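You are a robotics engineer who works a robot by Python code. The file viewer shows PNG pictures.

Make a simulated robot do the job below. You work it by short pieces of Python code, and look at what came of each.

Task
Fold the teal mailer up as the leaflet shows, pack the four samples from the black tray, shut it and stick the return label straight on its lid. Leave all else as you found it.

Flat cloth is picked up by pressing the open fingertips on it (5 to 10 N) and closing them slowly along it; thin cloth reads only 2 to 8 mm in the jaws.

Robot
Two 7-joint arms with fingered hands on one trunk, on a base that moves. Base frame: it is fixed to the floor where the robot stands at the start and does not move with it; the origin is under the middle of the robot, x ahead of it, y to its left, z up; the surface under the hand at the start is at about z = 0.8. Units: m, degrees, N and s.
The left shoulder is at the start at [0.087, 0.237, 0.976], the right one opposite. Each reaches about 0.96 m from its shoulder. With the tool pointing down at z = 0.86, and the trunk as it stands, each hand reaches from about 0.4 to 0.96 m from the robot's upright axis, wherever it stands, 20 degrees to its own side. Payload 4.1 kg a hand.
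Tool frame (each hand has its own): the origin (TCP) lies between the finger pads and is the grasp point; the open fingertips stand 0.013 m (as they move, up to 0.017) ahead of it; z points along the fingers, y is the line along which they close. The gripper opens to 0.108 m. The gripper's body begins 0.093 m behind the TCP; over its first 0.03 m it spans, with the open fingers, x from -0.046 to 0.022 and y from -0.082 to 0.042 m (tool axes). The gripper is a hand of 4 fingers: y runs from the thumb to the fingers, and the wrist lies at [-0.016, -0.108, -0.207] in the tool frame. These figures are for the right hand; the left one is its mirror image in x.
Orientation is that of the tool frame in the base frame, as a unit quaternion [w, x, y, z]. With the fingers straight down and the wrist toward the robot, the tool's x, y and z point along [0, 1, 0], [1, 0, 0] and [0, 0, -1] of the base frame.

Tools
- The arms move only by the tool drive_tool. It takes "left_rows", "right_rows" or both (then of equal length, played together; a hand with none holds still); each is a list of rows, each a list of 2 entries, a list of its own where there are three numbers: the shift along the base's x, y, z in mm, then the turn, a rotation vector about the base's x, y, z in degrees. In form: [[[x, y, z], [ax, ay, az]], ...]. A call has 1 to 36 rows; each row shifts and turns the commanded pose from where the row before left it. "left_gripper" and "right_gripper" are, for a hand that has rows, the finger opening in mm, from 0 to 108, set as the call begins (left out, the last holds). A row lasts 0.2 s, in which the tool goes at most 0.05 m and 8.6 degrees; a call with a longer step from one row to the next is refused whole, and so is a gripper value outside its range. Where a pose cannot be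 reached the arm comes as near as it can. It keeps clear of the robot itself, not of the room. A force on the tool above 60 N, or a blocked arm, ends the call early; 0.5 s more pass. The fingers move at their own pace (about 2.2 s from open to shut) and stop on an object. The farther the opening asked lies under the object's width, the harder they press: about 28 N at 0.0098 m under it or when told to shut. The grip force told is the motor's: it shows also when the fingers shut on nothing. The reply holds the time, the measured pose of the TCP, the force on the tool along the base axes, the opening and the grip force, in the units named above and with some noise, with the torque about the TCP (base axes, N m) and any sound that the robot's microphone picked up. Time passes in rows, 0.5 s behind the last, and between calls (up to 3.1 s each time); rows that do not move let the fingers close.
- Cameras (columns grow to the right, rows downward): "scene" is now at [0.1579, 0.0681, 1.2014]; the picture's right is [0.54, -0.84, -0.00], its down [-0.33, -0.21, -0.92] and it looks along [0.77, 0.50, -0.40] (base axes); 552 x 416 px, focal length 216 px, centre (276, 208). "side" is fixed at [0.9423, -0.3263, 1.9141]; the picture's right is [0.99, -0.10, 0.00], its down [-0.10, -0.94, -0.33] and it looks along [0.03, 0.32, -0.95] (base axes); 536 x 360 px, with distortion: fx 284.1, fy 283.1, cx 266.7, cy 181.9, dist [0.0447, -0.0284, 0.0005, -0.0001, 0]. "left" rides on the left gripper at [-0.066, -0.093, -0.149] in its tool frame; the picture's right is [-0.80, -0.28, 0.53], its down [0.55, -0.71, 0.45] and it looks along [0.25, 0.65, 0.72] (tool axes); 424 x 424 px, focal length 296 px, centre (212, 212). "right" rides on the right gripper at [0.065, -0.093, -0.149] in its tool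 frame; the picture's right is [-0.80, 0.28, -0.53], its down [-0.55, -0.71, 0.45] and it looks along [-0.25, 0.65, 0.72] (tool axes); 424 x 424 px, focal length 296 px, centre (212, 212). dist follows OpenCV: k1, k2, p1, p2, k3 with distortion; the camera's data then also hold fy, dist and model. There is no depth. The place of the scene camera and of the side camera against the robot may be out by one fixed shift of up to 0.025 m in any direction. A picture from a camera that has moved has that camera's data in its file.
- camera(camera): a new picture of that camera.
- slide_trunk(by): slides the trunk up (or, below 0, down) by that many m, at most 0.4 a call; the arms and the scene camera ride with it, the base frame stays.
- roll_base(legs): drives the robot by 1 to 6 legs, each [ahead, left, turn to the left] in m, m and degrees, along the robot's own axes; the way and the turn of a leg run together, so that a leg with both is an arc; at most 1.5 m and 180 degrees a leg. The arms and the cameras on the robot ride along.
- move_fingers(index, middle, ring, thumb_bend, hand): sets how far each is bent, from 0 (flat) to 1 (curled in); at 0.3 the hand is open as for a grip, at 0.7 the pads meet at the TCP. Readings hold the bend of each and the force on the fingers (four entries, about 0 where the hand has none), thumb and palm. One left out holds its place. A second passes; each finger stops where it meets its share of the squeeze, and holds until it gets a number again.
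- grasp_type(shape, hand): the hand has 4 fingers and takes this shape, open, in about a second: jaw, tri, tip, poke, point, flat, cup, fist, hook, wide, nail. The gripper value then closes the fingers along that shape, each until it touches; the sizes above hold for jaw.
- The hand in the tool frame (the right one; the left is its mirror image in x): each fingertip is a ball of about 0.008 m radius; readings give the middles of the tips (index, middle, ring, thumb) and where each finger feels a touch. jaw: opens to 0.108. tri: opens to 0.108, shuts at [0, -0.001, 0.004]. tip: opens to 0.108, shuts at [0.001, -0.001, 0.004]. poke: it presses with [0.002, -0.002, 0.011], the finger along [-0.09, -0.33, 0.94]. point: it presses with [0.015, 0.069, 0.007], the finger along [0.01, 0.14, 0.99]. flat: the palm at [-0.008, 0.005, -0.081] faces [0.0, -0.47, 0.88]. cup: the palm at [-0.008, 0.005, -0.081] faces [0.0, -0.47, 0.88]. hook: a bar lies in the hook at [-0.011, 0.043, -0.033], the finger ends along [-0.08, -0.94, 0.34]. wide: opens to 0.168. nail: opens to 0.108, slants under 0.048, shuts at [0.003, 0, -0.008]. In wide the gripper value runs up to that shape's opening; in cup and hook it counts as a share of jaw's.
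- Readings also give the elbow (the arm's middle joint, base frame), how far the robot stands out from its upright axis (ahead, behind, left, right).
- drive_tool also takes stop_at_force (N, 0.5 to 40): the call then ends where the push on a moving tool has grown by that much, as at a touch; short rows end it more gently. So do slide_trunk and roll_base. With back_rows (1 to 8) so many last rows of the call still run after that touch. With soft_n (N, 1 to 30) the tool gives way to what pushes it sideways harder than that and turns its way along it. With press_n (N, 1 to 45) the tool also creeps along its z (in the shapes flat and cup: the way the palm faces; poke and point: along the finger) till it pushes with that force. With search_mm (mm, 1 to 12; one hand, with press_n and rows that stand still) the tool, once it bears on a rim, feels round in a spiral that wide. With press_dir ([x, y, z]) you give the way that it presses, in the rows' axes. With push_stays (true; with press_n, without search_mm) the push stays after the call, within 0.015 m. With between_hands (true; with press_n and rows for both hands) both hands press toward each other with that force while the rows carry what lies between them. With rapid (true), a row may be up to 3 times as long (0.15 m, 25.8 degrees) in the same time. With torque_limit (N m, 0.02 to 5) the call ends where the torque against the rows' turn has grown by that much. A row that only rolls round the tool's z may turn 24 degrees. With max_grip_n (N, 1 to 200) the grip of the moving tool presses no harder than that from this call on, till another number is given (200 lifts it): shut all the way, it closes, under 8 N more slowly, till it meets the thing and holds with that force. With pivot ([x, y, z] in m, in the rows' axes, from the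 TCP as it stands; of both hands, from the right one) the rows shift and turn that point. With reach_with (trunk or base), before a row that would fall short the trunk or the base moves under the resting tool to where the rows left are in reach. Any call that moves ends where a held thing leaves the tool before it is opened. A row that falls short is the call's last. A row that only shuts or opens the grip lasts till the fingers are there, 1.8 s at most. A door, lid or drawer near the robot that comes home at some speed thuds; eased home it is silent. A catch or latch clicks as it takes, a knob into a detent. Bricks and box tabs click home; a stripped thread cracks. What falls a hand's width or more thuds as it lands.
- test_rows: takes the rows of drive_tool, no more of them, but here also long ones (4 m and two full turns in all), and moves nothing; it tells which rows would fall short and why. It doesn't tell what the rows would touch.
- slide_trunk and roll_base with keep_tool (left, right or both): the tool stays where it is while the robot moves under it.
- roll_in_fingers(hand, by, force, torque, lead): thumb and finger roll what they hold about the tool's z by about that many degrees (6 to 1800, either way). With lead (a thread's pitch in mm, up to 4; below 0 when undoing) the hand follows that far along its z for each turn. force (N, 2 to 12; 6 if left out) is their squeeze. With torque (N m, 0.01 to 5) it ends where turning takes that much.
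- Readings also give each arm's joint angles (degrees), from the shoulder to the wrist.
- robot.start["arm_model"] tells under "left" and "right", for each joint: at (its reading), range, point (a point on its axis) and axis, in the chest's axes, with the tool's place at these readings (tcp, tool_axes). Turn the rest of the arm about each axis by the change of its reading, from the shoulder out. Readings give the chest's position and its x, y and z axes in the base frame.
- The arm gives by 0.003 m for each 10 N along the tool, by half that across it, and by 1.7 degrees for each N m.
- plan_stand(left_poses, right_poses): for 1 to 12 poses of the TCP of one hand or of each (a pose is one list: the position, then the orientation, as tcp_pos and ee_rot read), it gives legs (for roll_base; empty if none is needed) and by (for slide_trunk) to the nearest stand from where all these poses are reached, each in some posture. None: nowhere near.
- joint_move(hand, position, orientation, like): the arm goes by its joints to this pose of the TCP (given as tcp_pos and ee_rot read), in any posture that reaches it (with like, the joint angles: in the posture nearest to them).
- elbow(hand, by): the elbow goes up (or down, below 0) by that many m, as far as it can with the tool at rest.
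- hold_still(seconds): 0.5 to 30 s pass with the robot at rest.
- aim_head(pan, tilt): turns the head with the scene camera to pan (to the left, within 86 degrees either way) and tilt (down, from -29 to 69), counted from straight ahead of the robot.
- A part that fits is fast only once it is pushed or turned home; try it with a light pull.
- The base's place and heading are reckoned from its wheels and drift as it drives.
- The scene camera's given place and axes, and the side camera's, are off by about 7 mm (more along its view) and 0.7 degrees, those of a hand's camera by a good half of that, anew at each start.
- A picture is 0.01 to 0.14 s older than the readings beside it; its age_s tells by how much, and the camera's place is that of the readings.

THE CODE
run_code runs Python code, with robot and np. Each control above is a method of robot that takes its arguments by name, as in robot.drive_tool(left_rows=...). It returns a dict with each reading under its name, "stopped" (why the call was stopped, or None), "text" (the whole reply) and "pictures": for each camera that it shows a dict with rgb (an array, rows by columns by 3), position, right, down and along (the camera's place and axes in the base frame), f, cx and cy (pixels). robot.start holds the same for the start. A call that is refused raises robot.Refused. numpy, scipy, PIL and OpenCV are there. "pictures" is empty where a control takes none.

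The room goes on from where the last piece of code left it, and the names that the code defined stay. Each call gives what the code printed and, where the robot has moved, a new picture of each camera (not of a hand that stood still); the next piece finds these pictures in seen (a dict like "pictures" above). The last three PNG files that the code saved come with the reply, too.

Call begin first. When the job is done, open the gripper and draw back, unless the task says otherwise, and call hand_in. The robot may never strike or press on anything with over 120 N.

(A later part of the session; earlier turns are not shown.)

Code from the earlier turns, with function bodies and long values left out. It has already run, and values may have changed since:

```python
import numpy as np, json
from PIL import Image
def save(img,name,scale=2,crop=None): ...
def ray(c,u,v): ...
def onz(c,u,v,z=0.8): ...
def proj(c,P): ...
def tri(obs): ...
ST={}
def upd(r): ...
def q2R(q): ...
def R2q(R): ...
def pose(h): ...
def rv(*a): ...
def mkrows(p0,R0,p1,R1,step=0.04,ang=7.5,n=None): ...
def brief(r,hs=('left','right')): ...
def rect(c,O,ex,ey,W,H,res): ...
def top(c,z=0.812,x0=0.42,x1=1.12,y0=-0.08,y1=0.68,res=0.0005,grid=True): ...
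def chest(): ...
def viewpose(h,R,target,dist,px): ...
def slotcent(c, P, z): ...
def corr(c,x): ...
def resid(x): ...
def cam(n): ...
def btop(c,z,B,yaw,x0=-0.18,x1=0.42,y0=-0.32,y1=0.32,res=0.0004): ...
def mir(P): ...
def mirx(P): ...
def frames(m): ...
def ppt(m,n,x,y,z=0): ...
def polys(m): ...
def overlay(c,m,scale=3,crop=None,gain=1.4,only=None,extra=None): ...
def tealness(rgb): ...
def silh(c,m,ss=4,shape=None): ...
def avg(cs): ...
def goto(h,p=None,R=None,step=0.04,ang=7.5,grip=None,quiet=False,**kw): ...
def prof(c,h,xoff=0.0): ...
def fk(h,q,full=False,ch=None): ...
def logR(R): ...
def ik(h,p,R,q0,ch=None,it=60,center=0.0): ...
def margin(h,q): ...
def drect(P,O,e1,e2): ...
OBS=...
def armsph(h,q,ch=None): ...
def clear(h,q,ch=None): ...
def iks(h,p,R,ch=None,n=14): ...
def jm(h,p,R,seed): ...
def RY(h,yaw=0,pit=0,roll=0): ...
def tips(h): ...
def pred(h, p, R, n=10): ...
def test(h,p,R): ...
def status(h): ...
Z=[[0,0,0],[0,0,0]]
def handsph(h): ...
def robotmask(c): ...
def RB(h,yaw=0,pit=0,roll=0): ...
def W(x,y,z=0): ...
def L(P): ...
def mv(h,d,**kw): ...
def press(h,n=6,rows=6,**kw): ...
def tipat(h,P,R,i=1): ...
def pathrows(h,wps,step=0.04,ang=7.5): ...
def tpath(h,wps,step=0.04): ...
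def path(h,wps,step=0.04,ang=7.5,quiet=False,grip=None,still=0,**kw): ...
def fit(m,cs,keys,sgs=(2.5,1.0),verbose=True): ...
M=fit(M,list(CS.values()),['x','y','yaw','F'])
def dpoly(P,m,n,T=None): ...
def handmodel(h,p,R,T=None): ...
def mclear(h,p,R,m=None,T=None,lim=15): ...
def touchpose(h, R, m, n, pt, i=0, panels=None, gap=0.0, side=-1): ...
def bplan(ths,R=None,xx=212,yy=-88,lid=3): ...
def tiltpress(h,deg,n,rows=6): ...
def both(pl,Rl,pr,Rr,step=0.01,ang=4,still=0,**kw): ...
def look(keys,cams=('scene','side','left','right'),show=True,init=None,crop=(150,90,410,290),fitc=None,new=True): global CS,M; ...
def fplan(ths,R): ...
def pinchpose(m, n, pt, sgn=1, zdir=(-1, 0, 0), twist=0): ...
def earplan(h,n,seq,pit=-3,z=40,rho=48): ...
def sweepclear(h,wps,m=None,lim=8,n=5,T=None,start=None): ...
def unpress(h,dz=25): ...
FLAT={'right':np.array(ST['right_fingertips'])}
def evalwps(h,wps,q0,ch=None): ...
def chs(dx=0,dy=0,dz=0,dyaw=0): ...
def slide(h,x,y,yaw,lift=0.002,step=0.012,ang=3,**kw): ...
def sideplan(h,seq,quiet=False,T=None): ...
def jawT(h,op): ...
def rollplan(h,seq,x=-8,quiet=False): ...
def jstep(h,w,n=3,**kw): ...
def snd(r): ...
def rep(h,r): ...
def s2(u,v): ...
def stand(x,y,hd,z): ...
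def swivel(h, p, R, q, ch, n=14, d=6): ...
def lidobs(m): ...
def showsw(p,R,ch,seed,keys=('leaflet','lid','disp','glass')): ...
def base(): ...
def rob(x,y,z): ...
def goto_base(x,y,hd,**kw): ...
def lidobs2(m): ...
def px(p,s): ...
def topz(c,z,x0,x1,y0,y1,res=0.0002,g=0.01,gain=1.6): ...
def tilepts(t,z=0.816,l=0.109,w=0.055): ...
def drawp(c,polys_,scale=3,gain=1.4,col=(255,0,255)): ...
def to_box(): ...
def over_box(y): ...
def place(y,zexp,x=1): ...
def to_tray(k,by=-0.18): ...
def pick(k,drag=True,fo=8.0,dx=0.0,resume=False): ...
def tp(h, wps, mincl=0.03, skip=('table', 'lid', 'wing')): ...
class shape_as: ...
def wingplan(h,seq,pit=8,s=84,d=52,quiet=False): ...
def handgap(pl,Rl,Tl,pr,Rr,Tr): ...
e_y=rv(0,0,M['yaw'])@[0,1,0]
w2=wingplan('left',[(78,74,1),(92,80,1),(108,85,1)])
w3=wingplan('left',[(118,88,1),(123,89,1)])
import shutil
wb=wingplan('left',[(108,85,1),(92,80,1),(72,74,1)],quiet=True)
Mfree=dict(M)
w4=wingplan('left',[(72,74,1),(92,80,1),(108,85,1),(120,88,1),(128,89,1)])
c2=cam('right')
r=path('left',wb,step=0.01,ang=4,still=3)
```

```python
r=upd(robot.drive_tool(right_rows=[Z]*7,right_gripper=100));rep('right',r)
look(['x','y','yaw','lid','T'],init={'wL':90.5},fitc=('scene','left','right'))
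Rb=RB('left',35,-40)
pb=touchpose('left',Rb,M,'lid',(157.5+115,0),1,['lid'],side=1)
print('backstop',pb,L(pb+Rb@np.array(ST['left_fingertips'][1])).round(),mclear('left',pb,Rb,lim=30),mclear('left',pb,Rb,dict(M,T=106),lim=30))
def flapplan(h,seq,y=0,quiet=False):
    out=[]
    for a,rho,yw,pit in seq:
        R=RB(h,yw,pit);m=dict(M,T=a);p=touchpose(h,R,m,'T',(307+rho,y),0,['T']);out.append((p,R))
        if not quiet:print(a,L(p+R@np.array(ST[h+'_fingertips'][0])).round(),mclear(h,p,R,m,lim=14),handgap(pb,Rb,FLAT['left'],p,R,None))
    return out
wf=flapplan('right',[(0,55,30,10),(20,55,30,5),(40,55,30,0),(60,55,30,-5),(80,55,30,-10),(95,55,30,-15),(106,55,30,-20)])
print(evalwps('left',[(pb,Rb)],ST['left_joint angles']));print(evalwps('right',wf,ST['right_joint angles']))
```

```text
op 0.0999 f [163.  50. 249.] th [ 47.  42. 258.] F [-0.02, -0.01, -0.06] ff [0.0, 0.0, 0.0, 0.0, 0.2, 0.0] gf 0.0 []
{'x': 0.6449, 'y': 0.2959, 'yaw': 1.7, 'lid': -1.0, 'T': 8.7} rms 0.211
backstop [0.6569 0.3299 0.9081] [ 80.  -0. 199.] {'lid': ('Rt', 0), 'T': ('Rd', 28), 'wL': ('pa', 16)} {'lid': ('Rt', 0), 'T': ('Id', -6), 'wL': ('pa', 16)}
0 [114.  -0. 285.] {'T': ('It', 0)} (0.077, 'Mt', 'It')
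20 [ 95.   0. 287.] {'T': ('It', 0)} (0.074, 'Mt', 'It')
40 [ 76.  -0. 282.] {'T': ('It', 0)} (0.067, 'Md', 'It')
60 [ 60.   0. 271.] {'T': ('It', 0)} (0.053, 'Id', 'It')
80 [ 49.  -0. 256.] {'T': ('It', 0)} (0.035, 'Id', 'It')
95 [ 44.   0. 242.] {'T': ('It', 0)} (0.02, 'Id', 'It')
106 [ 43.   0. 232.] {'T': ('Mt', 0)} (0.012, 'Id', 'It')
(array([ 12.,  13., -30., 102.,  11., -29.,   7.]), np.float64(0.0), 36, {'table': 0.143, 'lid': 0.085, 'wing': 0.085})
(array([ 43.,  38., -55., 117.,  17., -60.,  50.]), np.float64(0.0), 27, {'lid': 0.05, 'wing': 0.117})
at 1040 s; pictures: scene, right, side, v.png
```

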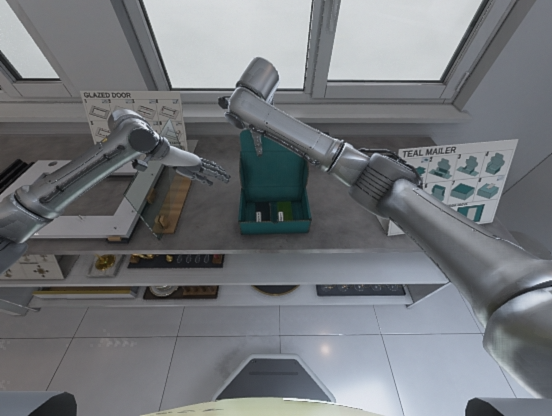

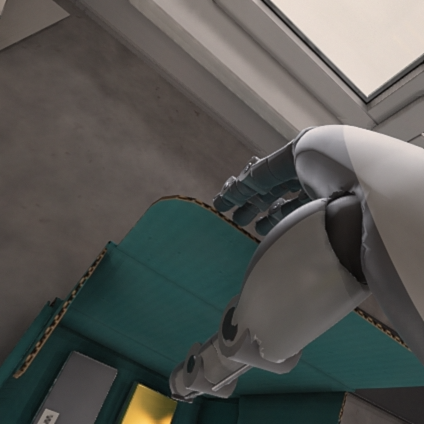

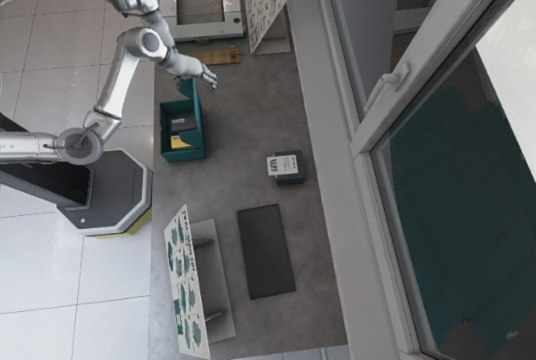

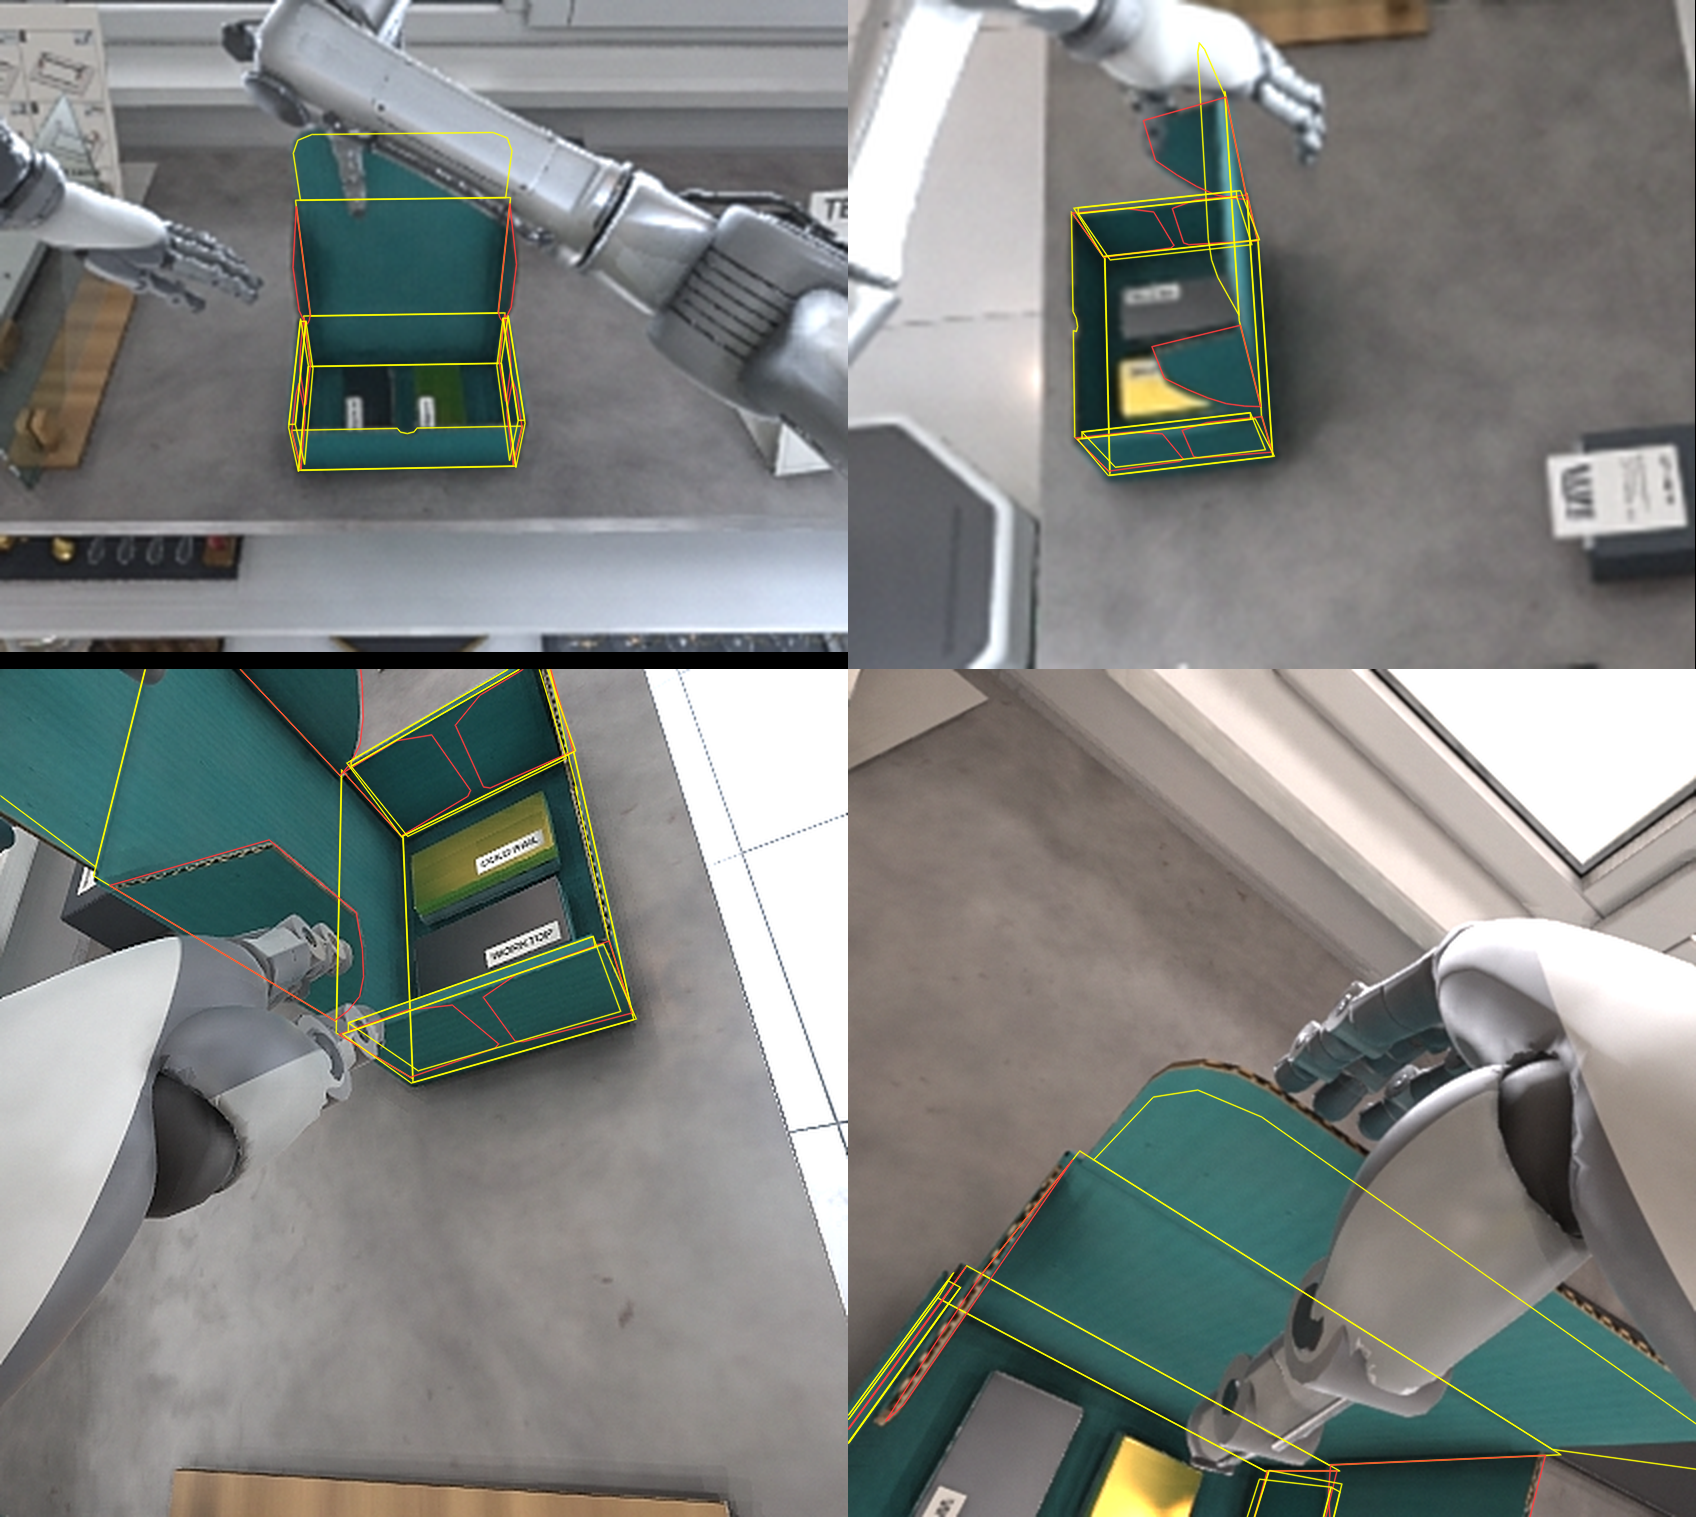

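```python
M.update(x=0.644,y=0.297,yaw=2.0,lid=-1.0,T=1)
OBS.update(lidobs2(M))
for yw,pit,s in[(30,-46,112),(28,-50,115),(25,-50,115),(25,-54,118)]:
    Rb=RB('left',yw,pit)
    pb=touchpose('left',Rb,M,'lid',(157.5+s,-8),1,['lid'],side=1)
    print(yw,pit,s,pb.round(3),[L(pb+Rb@np.array(t)).round() for t in ST['left_fingertips'][:3]],mclear('left',pb,Rb,dict(M,T=106),lim=30),evalwps('left',[(pb,Rb)],ST['left_joint angles']))
print(ST['left_fingertips'])
```

```text
30 -46 112 [0.664 0.312 0.898] [array([ 61., -23., 191.]), array([ 81.,  -8., 195.]), array([ 85.,  19., 191.])] {'lid': ('Rt', 0), 'T': ('Id', 3)} (array([  9.,   4., -27.,  96.,  -0., -19.,   7.]), np.float64(0.0), 27, {'table': 0.112, 'lid': 0.082, 'wing': 0.082})
28 -50 115 [0.67  0.307 0.896] [array([ 62., -24., 193.]), array([ 82.,  -8., 198.]), array([ 85.,  19., 193.])] {'F': ('fl', 29), 'lid': ('Rt', 0), 'T': ('Id', 3)} (array([  8.,  -1., -24.,  93.,  -2., -13.,   4.]), np.float64(0.0), 22, {'table': 0.095, 'lid': 0.081, 'wing': 0.081})
25 -50 115 [0.671 0.304 0.896] [array([ 65., -25., 193.]), array([ 84.,  -8., 198.]), array([ 86.,  19., 193.])] {'lid': ('Rt', 0), 'T': ('Id', 4)} (array([  7.,  -4., -23.,  91., -10., -12.,   9.]), np.float64(0.0), 19, {'table': 0.096, 'lid': 0.083, 'wing': 0.083})
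25 -54 118 [0.678 0.301 0.895] [array([ 65., -25., 195.]), array([ 84.,  -8., 201.]), array([ 86.,  19., 195.])] {'F': ('fl', 18), 'eFL': ('fl', 27), 'lid': ('Rt', 0), 'T': ('Id', 4), 'sL': ('fl', 27), 'tL': ('fl', 26), 'iL': ('fl', 26)} (array([  7.,  -6., -21.,  89.,  -4.,  -6.,   1.]), np.float64(0.0), 17, {'table': 0.079, 'lid': 0.08, 'wing': 0.08})
[[-0.0127, 0.1044, -0.0262], [0.0108, 0.1148, -0.0217], [0.0359, 0.1047, -0.026], [-0.0146, 0.053, -0.0296]]
at 1040 s; pictures: none, as the robot has not moved
```

```python
Rb=RB('left',30,-44)
pb=touchpose('left',Rb,M,'lid',(157.5+110,-22),1,['lid'],side=1)
print([L(pb+Rb@np.array(t)).round() for t in ST['left_fingertips'][:3]],mclear('left',pb,Rb,dict(M,T=106),lim=30))
wf=flapplan('right',[(0,55,28,5),(20,55,28,2),(40,55,28,0),(60,55,28,-5),(80,55,28,-10),(95,55,28,-14),(106,55,28,-18)])
ex_=rv(0,0,M['yaw'])@[1,0,0]
pr,Rr=pose('right')
w0=[(np.array([0.745,0.30,1.085]),RB('right',12,2)),(wf[0][0]+ex_*0.012,wf[0][1])]
ok=tp('right',w0+wf);sweepclear('right',w0,lim=20)
pl,Rl=pose('left')
wl=[(np.array([0.56,0.53,0.975]),RB('left',55,0)),(np.array([0.50,0.46,0.95]),RB('left',35,-25)),(pb-ex_*0.12+e_y*0.05+[0,0,0.025],RB('left',30,-40)),(pb-ex_*0.05+e_y*0.015+[0,0,0.008],Rb),(pb-ex_*0.008,Rb)]
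ok2=tp('left',wl);sweepclear('left',wl,lim=30)
for p,R in wl:print(handgap(p,R,None,*w0[-1],None))
```

```text
[array([ 60., -37., 189.]), array([ 81., -22., 193.]), array([ 85.,   5., 189.])] {'lid': ('Rt', 0), 'T': ('Id', 3)}
0 [115.   0. 285.] {'T': ('Id', 0)} (0.084, 'Rd', 'It')
20 [ 95.  -0. 287.] {'T': ('It', 0)} (0.079, 'Rd', 'It')
40 [ 76.   0. 282.] {'T': ('It', 0)} (0.069, 'Rd', 'It')
60 [ 60.  -0. 271.] {'T': ('It', 0)} (0.055, 'Rd', 'It')
80 [ 49.   0. 256.] {'T': ('It', 0)} (0.04, 'Rd', 'It')
95 [ 44.   0. 242.] {'T': ('It', 0)} (0.027, 'Rd', 'It')
106 [ 43.  -0. 232.] {'T': ('Mt', 0)} (0.02, 'Rd', 'It')
right pred q [ 38.  30. -46. 117.  18. -68.  40.] err 0.0002 margin 27 {'lid': 0.041, 'wing': 0.116}
    every row is in reach
sweep [{}, {'T': ('Id', 13)}]
left pred q [  8.   3. -29.  97.  -5. -22.  12.] err 0.0003 margin 8 {'glass': 0.08, 'table': 0.121, 'lid': 0.091, 'wing': 0.091}
    every row is in reach
sweep [{}, {}, {}, {}, {'lid': ('Rt', 8)}]
(0.199, 'Mt', 'It')
(0.207, 'It', 'Tt')
(0.125, 'Mt', 'Tt')
(0.096, 'It', 'Tt')
(0.089, 'Id', 'Tt')
at 1040 s; pictures: scene, side
```

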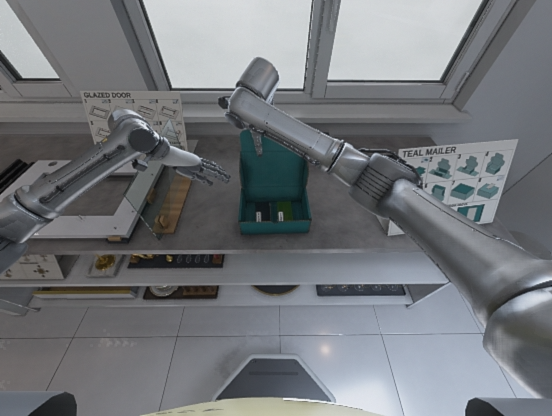

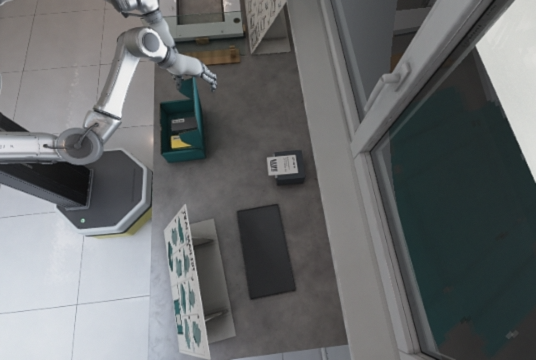

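```python
assert ok and ok2
path('right',w0,step=0.02,quiet=True)
path('left',wl[:3],step=0.03,quiet=True);status('left')
assert tp('left',wl[3:])
path('left',wl[3:],step=0.015,still=2,stop_at_force=5);status('left')
look(None)
```

```text
left q [-5.2, 11.3, -33.5, 120.8, -6.5, -34.0, 12.8] elb [0.0571, 0.5894, 0.911] {'glass': 0.244, 'rack': 0.282, 'leaflet': 0.472, 'leaflet2': 0.572, 'window': 0.637, 'table': 0.172, 'disp': 0.524, 'lid': 0.203, 'wing': 0.203}
left pred q [  8.   4. -29.  97.  -5. -22.  12.] err 0.0 margin 27 {'table': 0.121, 'lid': 0.091, 'wing': 0.091}
    every row is in reach
left p [0.6539 0.3002 0.9009] F [0.3, 0.6, 0.2] op 0.1034 gf 0.0 ff [0.0, 0.1, 0.1, 0.0, 0.0, 0.0]
  TXT: left joints allow a turn about the tool's z of: [320.0, -10.0]
  err mm [0.5 0.5 2.9] deg [-0.2  0.6 -0.1] meanF [-0.05, 0.17, -0.06] touch None
left q [8.5, 3.8, -29.1, 98.6, -4.4, -23.3, 12.0] elb [0.1502, 0.5361, 0.9168] {'glass': 0.228, 'rack': 0.241, 'leaflet': 0.406, 'leaflet2': 0.51, 'window': 0.527, 'table': 0.128, 'disp': 0.405, 'lid': 0.093, 'wing': 0.093}
at 1052 s; pictures: scene, right, left, side, v.png
```

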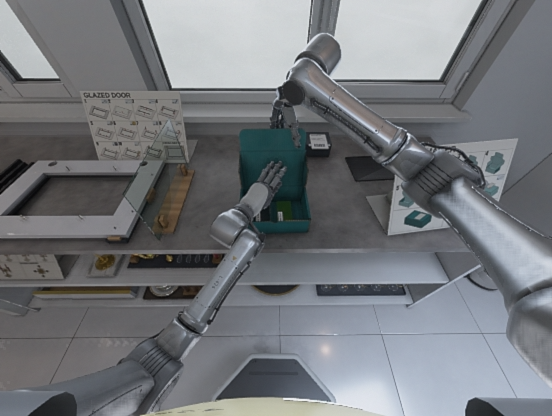

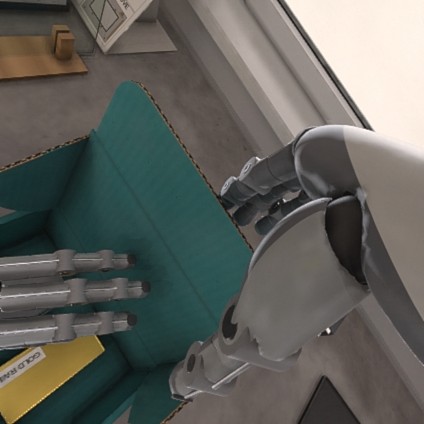

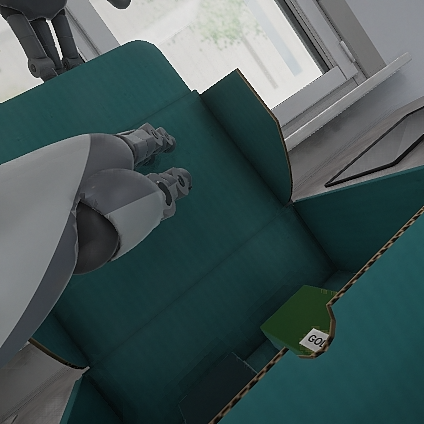

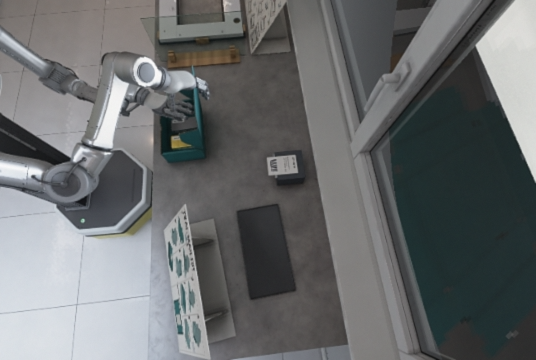

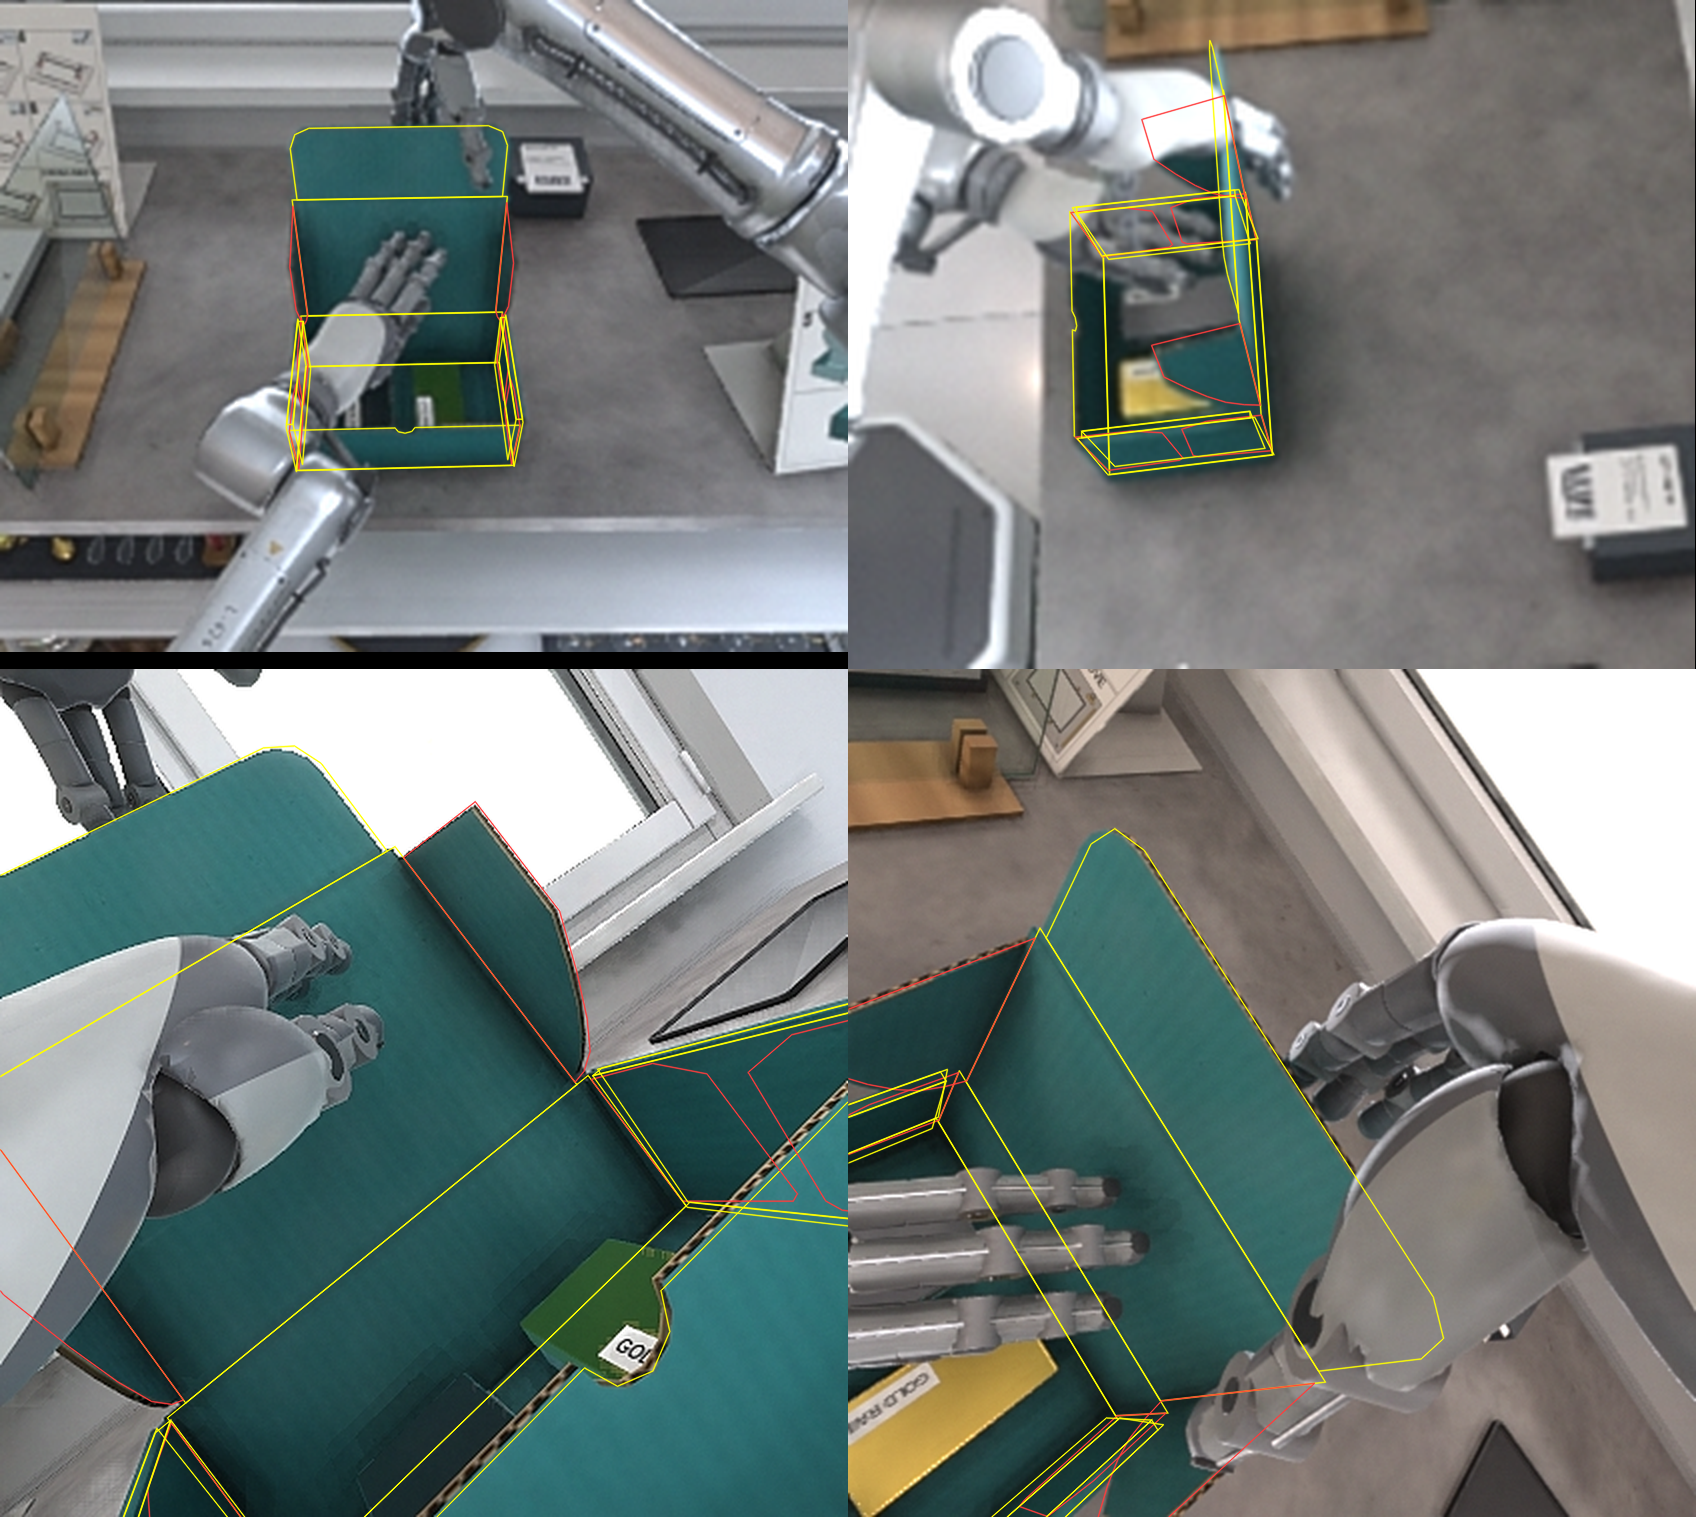

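```python
r=path('left',[(pb+ex_*0.001,Rb)],step=0.003,still=2,stop_at_force=4)
r=path('right',wf[:3],step=0.005,ang=3,stop_at_force=8,still=2)
print('L',r.get('left_mean force'),r['left_finger forces'])
look(['x','y','yaw','lid','T'],init={'T':36},fitc=('scene','left','right'))
```

```text
left p [0.6618 0.3008 0.8978] F [-0.2, 0.3, 0.2] op 0.1034 gf 0.1 ff [0.0, 0.0, 0.0, 0.0, 0.0, 0.1]
  TXT: left joints allow a turn about the tool's z of: [320.0, -10.0]
  err mm [-0.6  0.8 -0.2] deg [-0.1 -0.4 -0.1] meanF [-0.04, 0.34, -0.23] touch None
right p [0.6751 0.2627 1.0877] F [4.5, -0.4, 3.0] op 0.1003 gf 0.1 ff [4.8, 0.1, 0.0, 0.0, 0.1, 0.0]
  TXT: right joints allow a turn about the tool's z of: [170.0, -140.0]
  err mm [ 0.3 -0.7  1.1] deg [ 0.  -0.4 -0.3] meanF [3.77, -0.53, 2.93] touch [[0.0111, 0.0535, 0.0064], None, None, None]
L [-6.65, -0.07, -0.49] [0.1, 0.0, 6.8, 0.0, 0.1, 0.1]
{'x': 0.6544, 'y': 0.2948, 'yaw': 2.4, 'lid': 6.4, 'T': 21.0} rms 0.157
at 1056 s; pictures: scene, right, left, side, v.png
```

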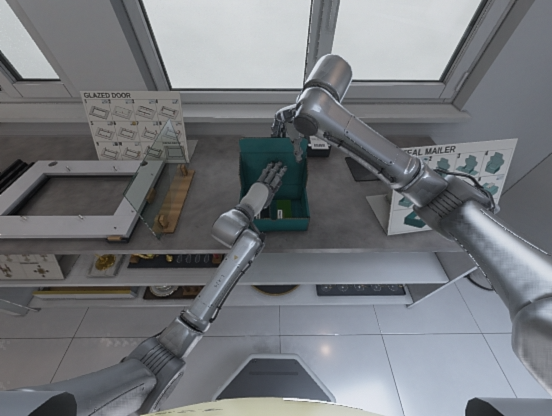

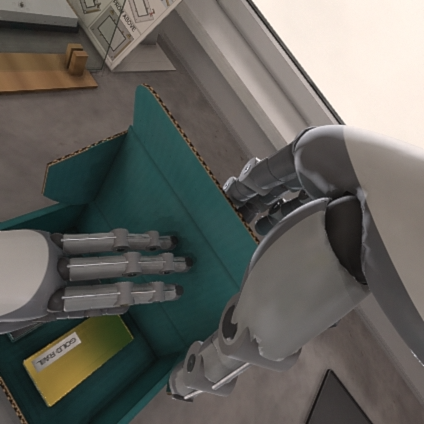

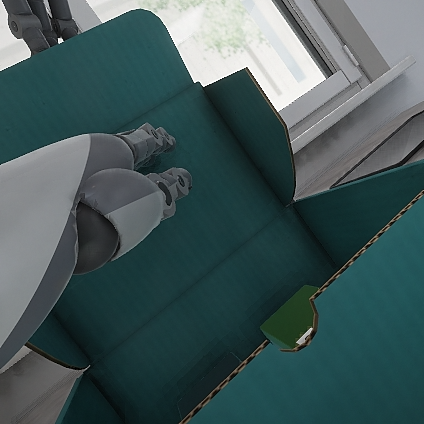

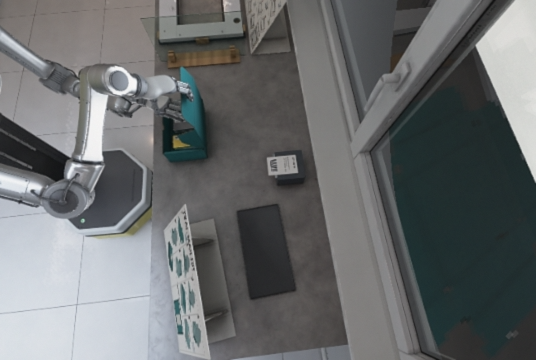

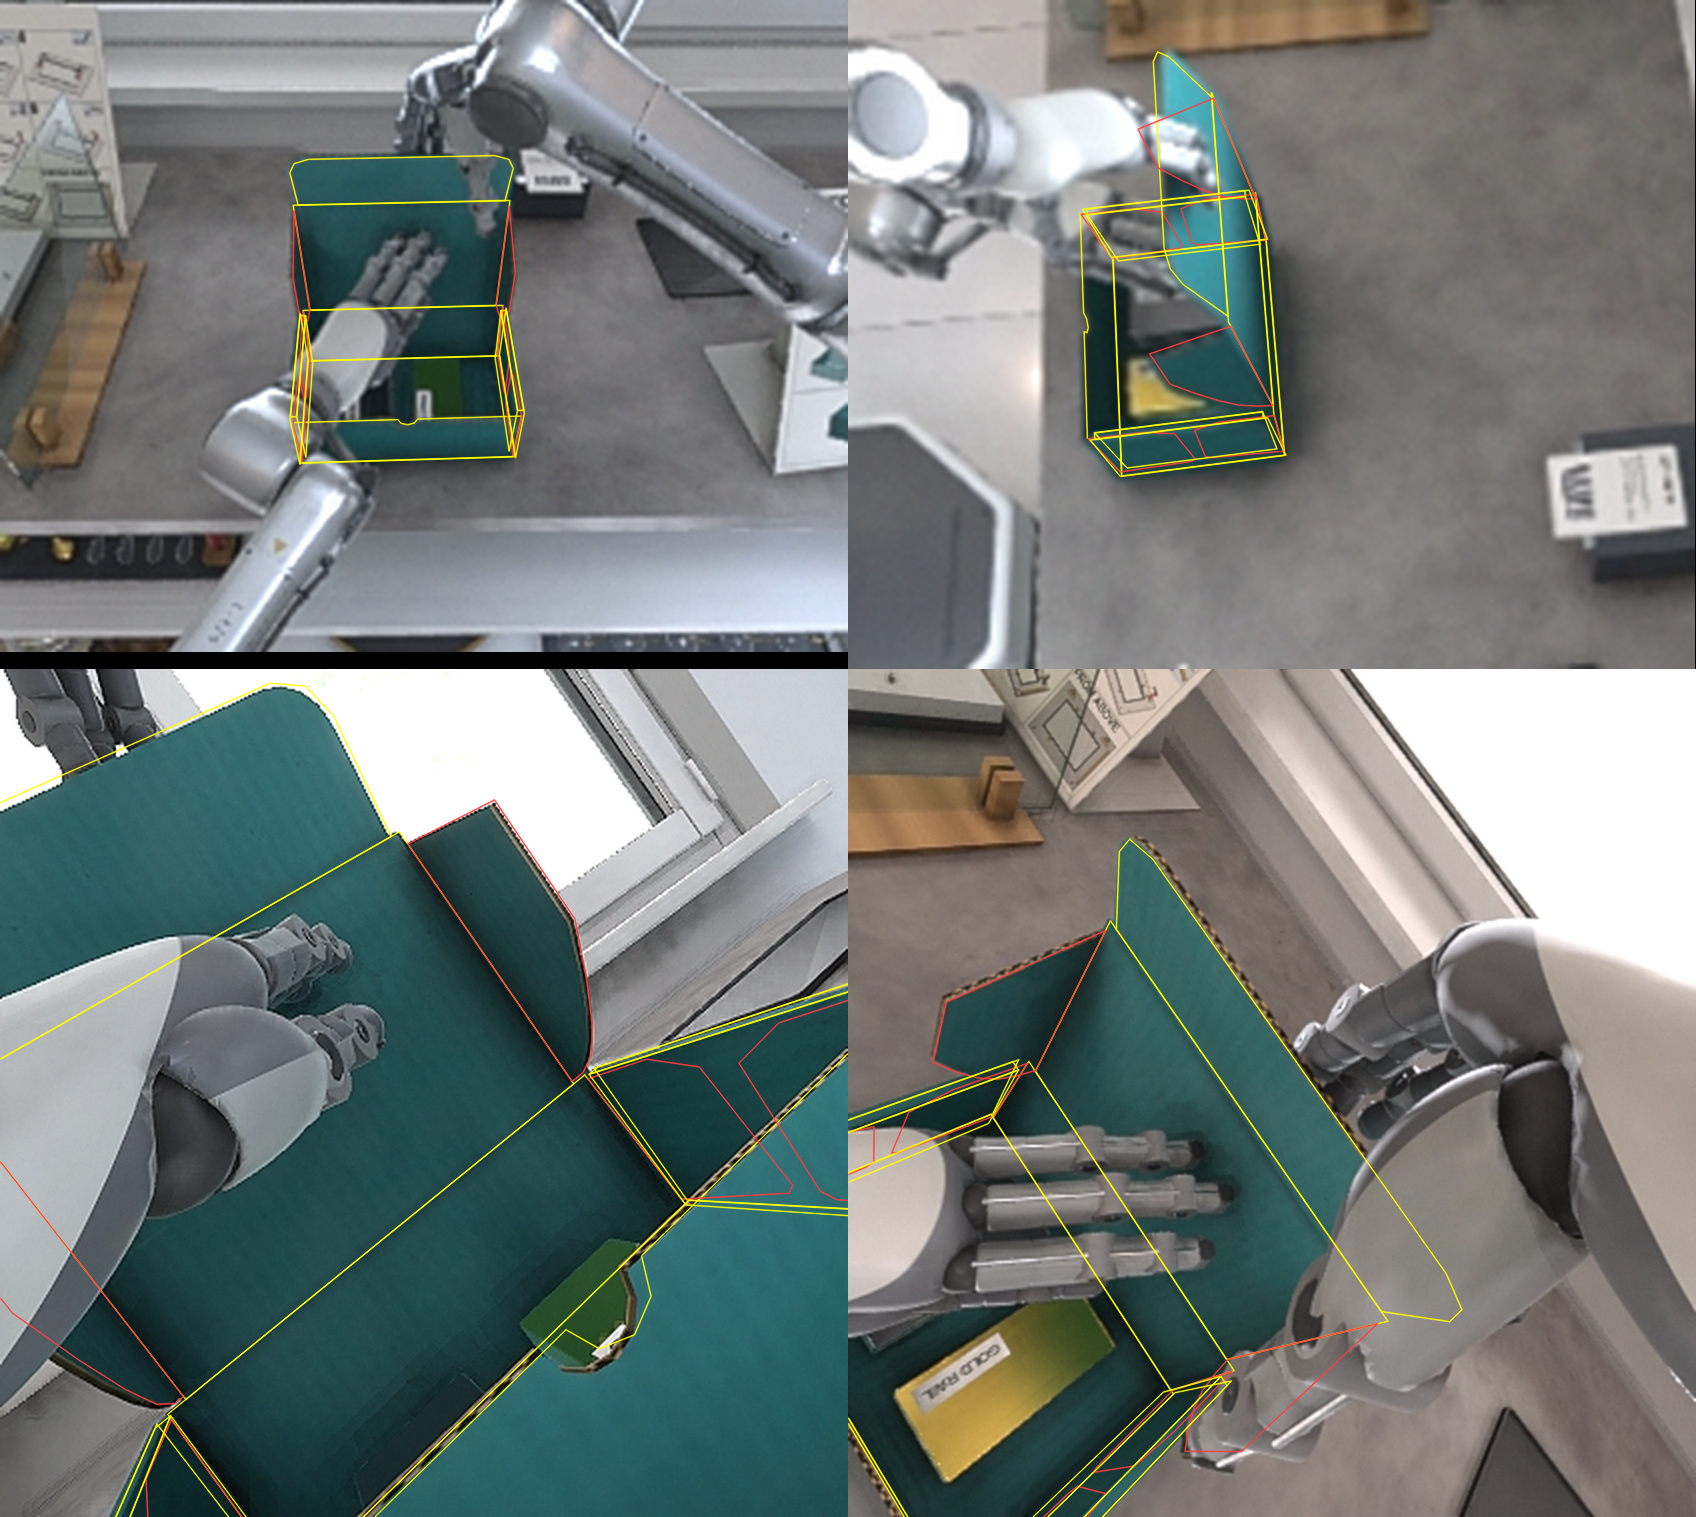

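```python
wf=flapplan('right',[(30,57,28,0),(45,60,28,-3),(62,60,28,-6)])
assert tp('right',wf)
r=path('right',wf,step=0.005,ang=3,stop_at_force=8,still=2)
print('L',r.get('left_mean force'),r['left_finger forces'])
look(['x','y','yaw','lid','T'],init={'T':52,'lid':9,'x':0.659},fitc=('scene','left','right'))
```

```text
30 [ 58.   0. 286.] {'T': ('It', 0)} (0.071, 'Rd', 'It')
45 [ 43.   0. 280.] {'T': ('It', 0)} (0.064, 'Rd', 'It')
62 [ 31.   0. 267.] {'T': ('It', 0)} (0.052, 'Rd', 'It')
right pred q [ 49.  31. -44. 116.  35. -84.  40.] err 0.0001 margin 27 {'lid': 0.07, 'wing': 0.145}
    every row is in reach
right p [0.6376 0.2577 1.069 ] F [4.3, -0.1, 2.0] op 0.1004 gf 0.1 ff [4.3, 0.0, 0.0, 0.0, 0.1, 0.0]
  TXT: right joints allow a turn about the tool's z of: [50.0, -220.0]
  err mm [-0.7 -0.2  3. ] deg [ 0.1 -0.2 -0.3] meanF [4.14, 0.86, 2.37] touch [[0.0111, 0.0542, 0.0078], None, None, None]
L [-5.34, -1.02, -3.72] [0.0, 0.0, 6.4, 0.1, 0.1, 0.0]
{'x': 0.6951, 'y': 0.299, 'yaw': 0.1, 'lid': 26.0, 'T': 29.0} rms 0.094
at 1059 s; pictures: scene, right, side, v.png
```

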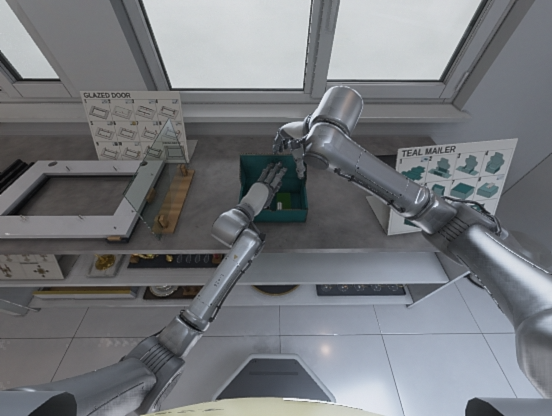

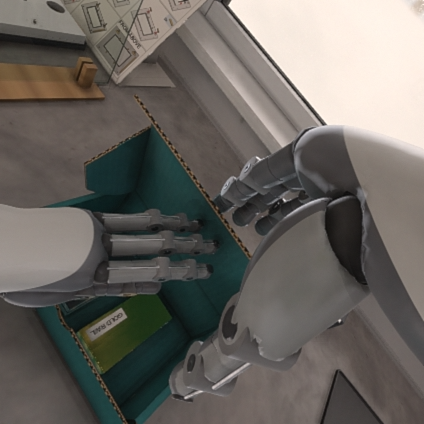

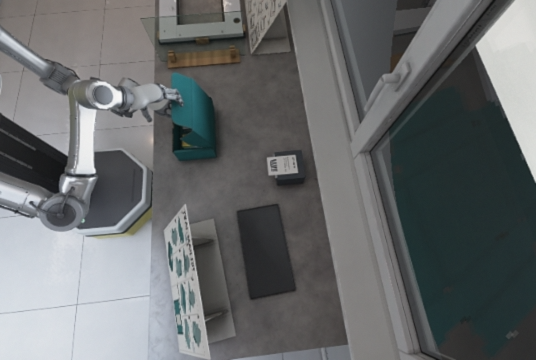

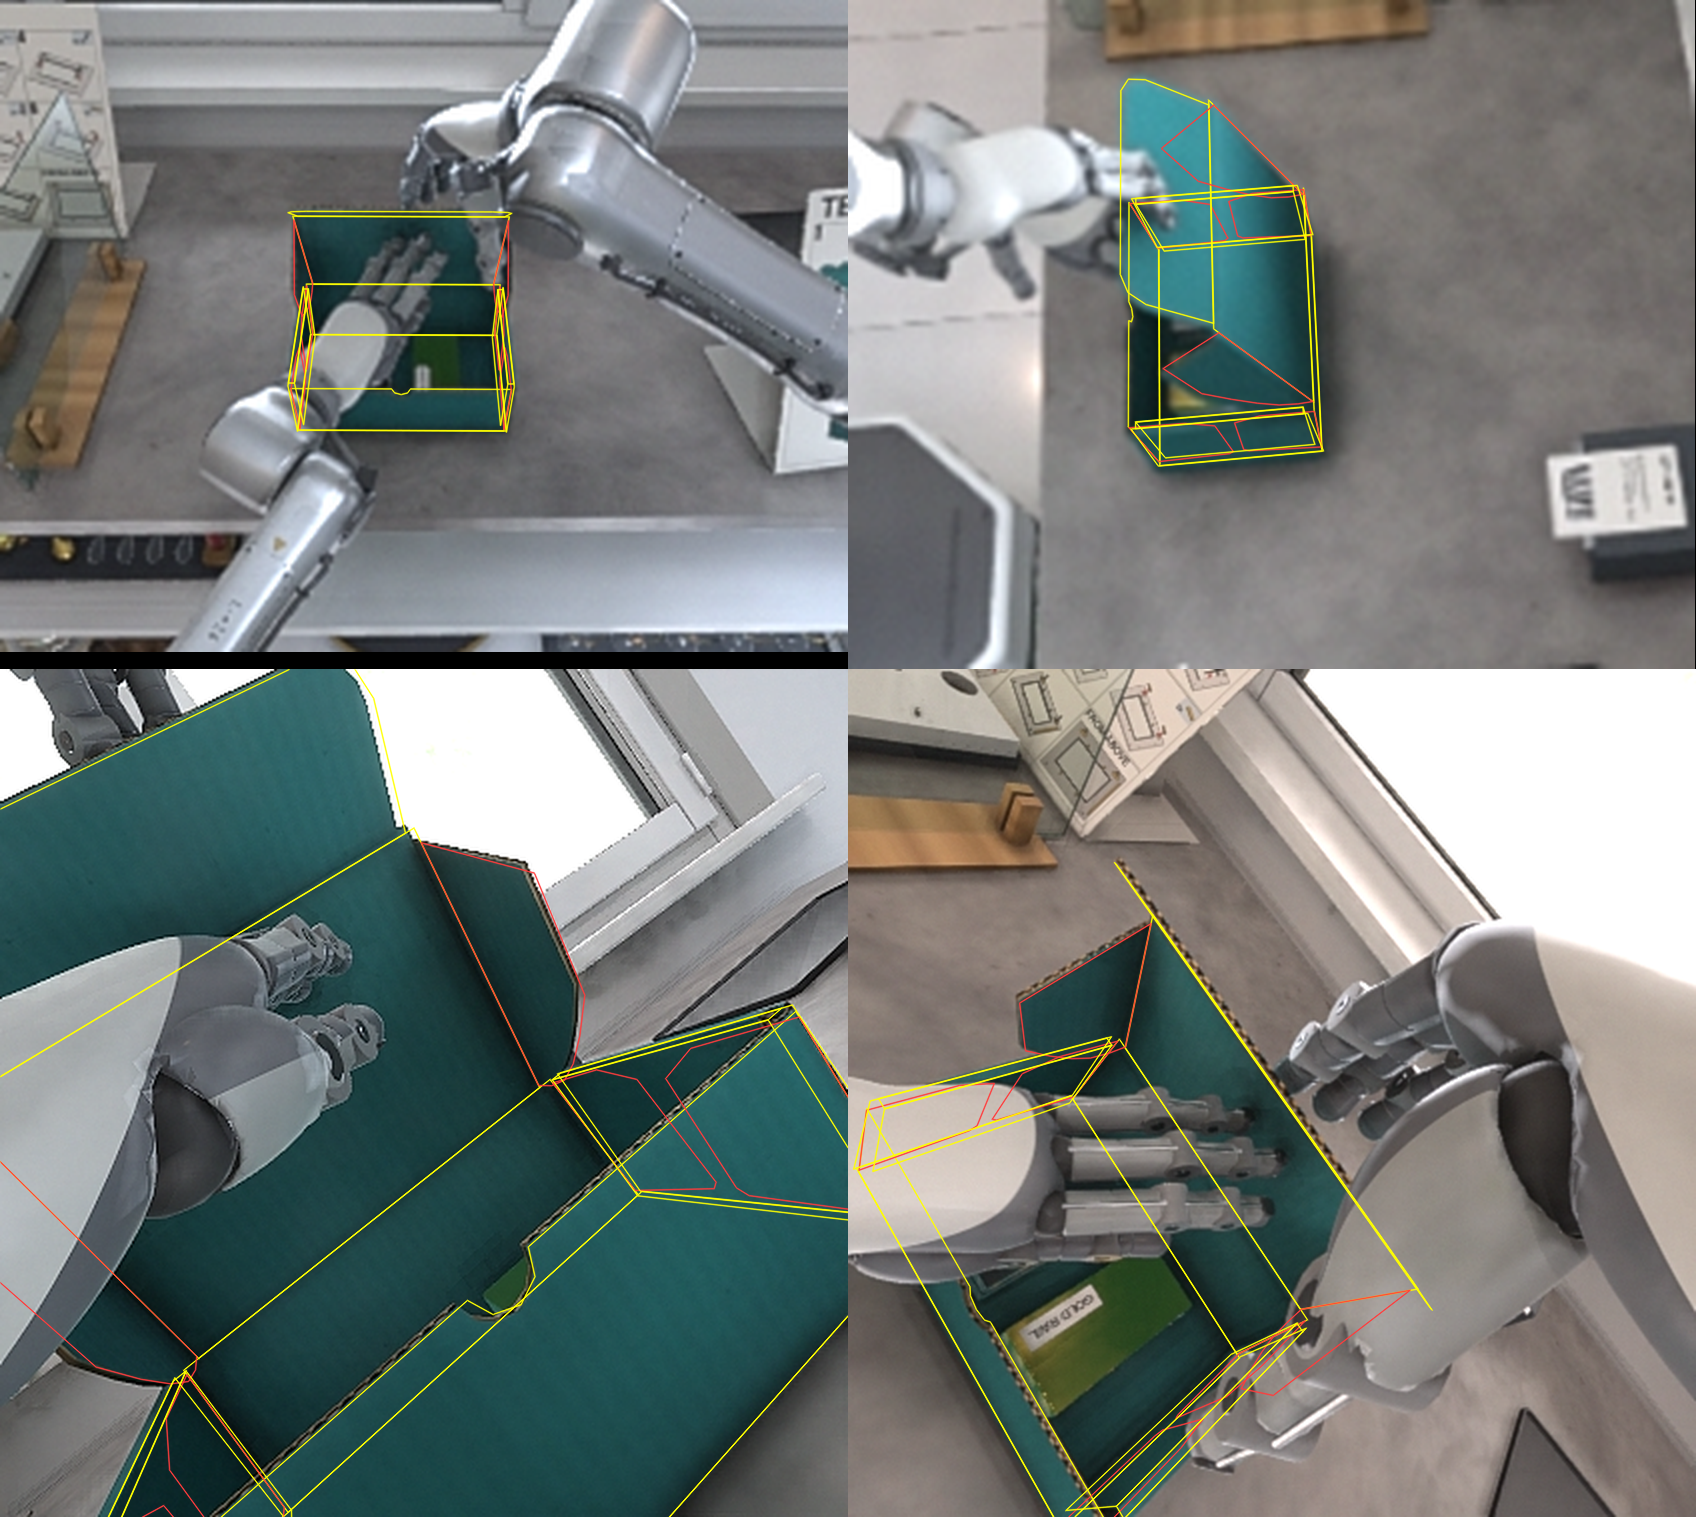

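```python
def path2(wl_,wr_,step=0.005,ang=3,still=2,**kw):
    a=[];b=[];pl,Rl=pose('left');pr,Rr=pose('right')
    for (p1,R1),(p2,R2) in zip(wl_,wr_):
        n=max(len(mkrows(pl,Rl,p1,R1,step,ang)),len(mkrows(pr,Rr,p2,R2,step,ang)))
        a+=mkrows(pl,Rl,p1,R1,n=n);b+=mkrows(pr,Rr,p2,R2,n=n);pl,Rl,pr,Rr=p1,R1,p2,R2
    a+=[Z]*still;b+=[Z]*still
    while a:
        r=upd(robot.drive_tool(left_rows=a[:36],right_rows=b[:36],**kw));a=a[36:];b=b[36:]
        if r['stopped']:break
    if r['stopped']:print('STOPPED',r['stopped'])
    for h in('left','right'):print(h,'F',r.get(h+'_mean force'),r[h+'_finger forces'],'err',((pose(h)[0]-(wl_ if h=='left' else wr_)[-1][0])*1000).round(1))
    print(snd(r));return r
def inlid(P,m=None,n='lid'):
    R,t=frames(m or M)[n];return R.T@(np.asarray(P)-t)*1000
pl,Rl=pose('left');tl=tips('left');pr,Rr=pose('right');tr=tips('right')
print('ring in lid',inlid(tl[2]).round(1),'index in flap',inlid(tr[0],n='T').round(1))
def duo(seq,sb=118,rho=58):
    tl=tips('left');pl,Rl=pose('left');q=inlid(tl[2]);WL=[];WR=[]
    for lid,T,pit in seq:
        m=dict(M,lid=lid,T=T);P=ppt(m,'lid',157.5+sb,q[1],q[2]);p1=pl+(P-tl[2])
        R=RB('right',28,pit);p2=touchpose('right',R,m,'T',(307+rho,q[1]-4),0,['T'])
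        WL.append((p1,Rl));WR.append((p2,R));print(lid,T,L(P).round(),mclear('left',p1,Rl,m,lim=12),mclear('right',p2,R,m,lim=12),handgap(p1,Rl,None,p2,R,None))
    return WL,WR
WL,WR=duo([(26,42,-8),(23,55,-10),(18,68,-12)],sb=120)
```

```text
ring in lid [275.5   4.7  11.2] index in flap [370.5  -4.3 -10.2]
26 42 [ 30.   5. 190.] {'lid': ('Rt', 2)} {'T': ('It', 0)} (0.038, 'Id', 'Mt')
23 55 [ 36.   5. 193.] {'lid': ('Rt', 2)} {'T': ('It', 0)} (0.029, 'Id', 'Mt')
18 68 [ 46.   5. 197.] {'lid': ('Rt', 2), 'T': ('Rd', 12)} {'T': ('It', 0)} (0.021, 'Id', 'Mt')
at 1059 s; pictures: none, as the robot has not moved
```

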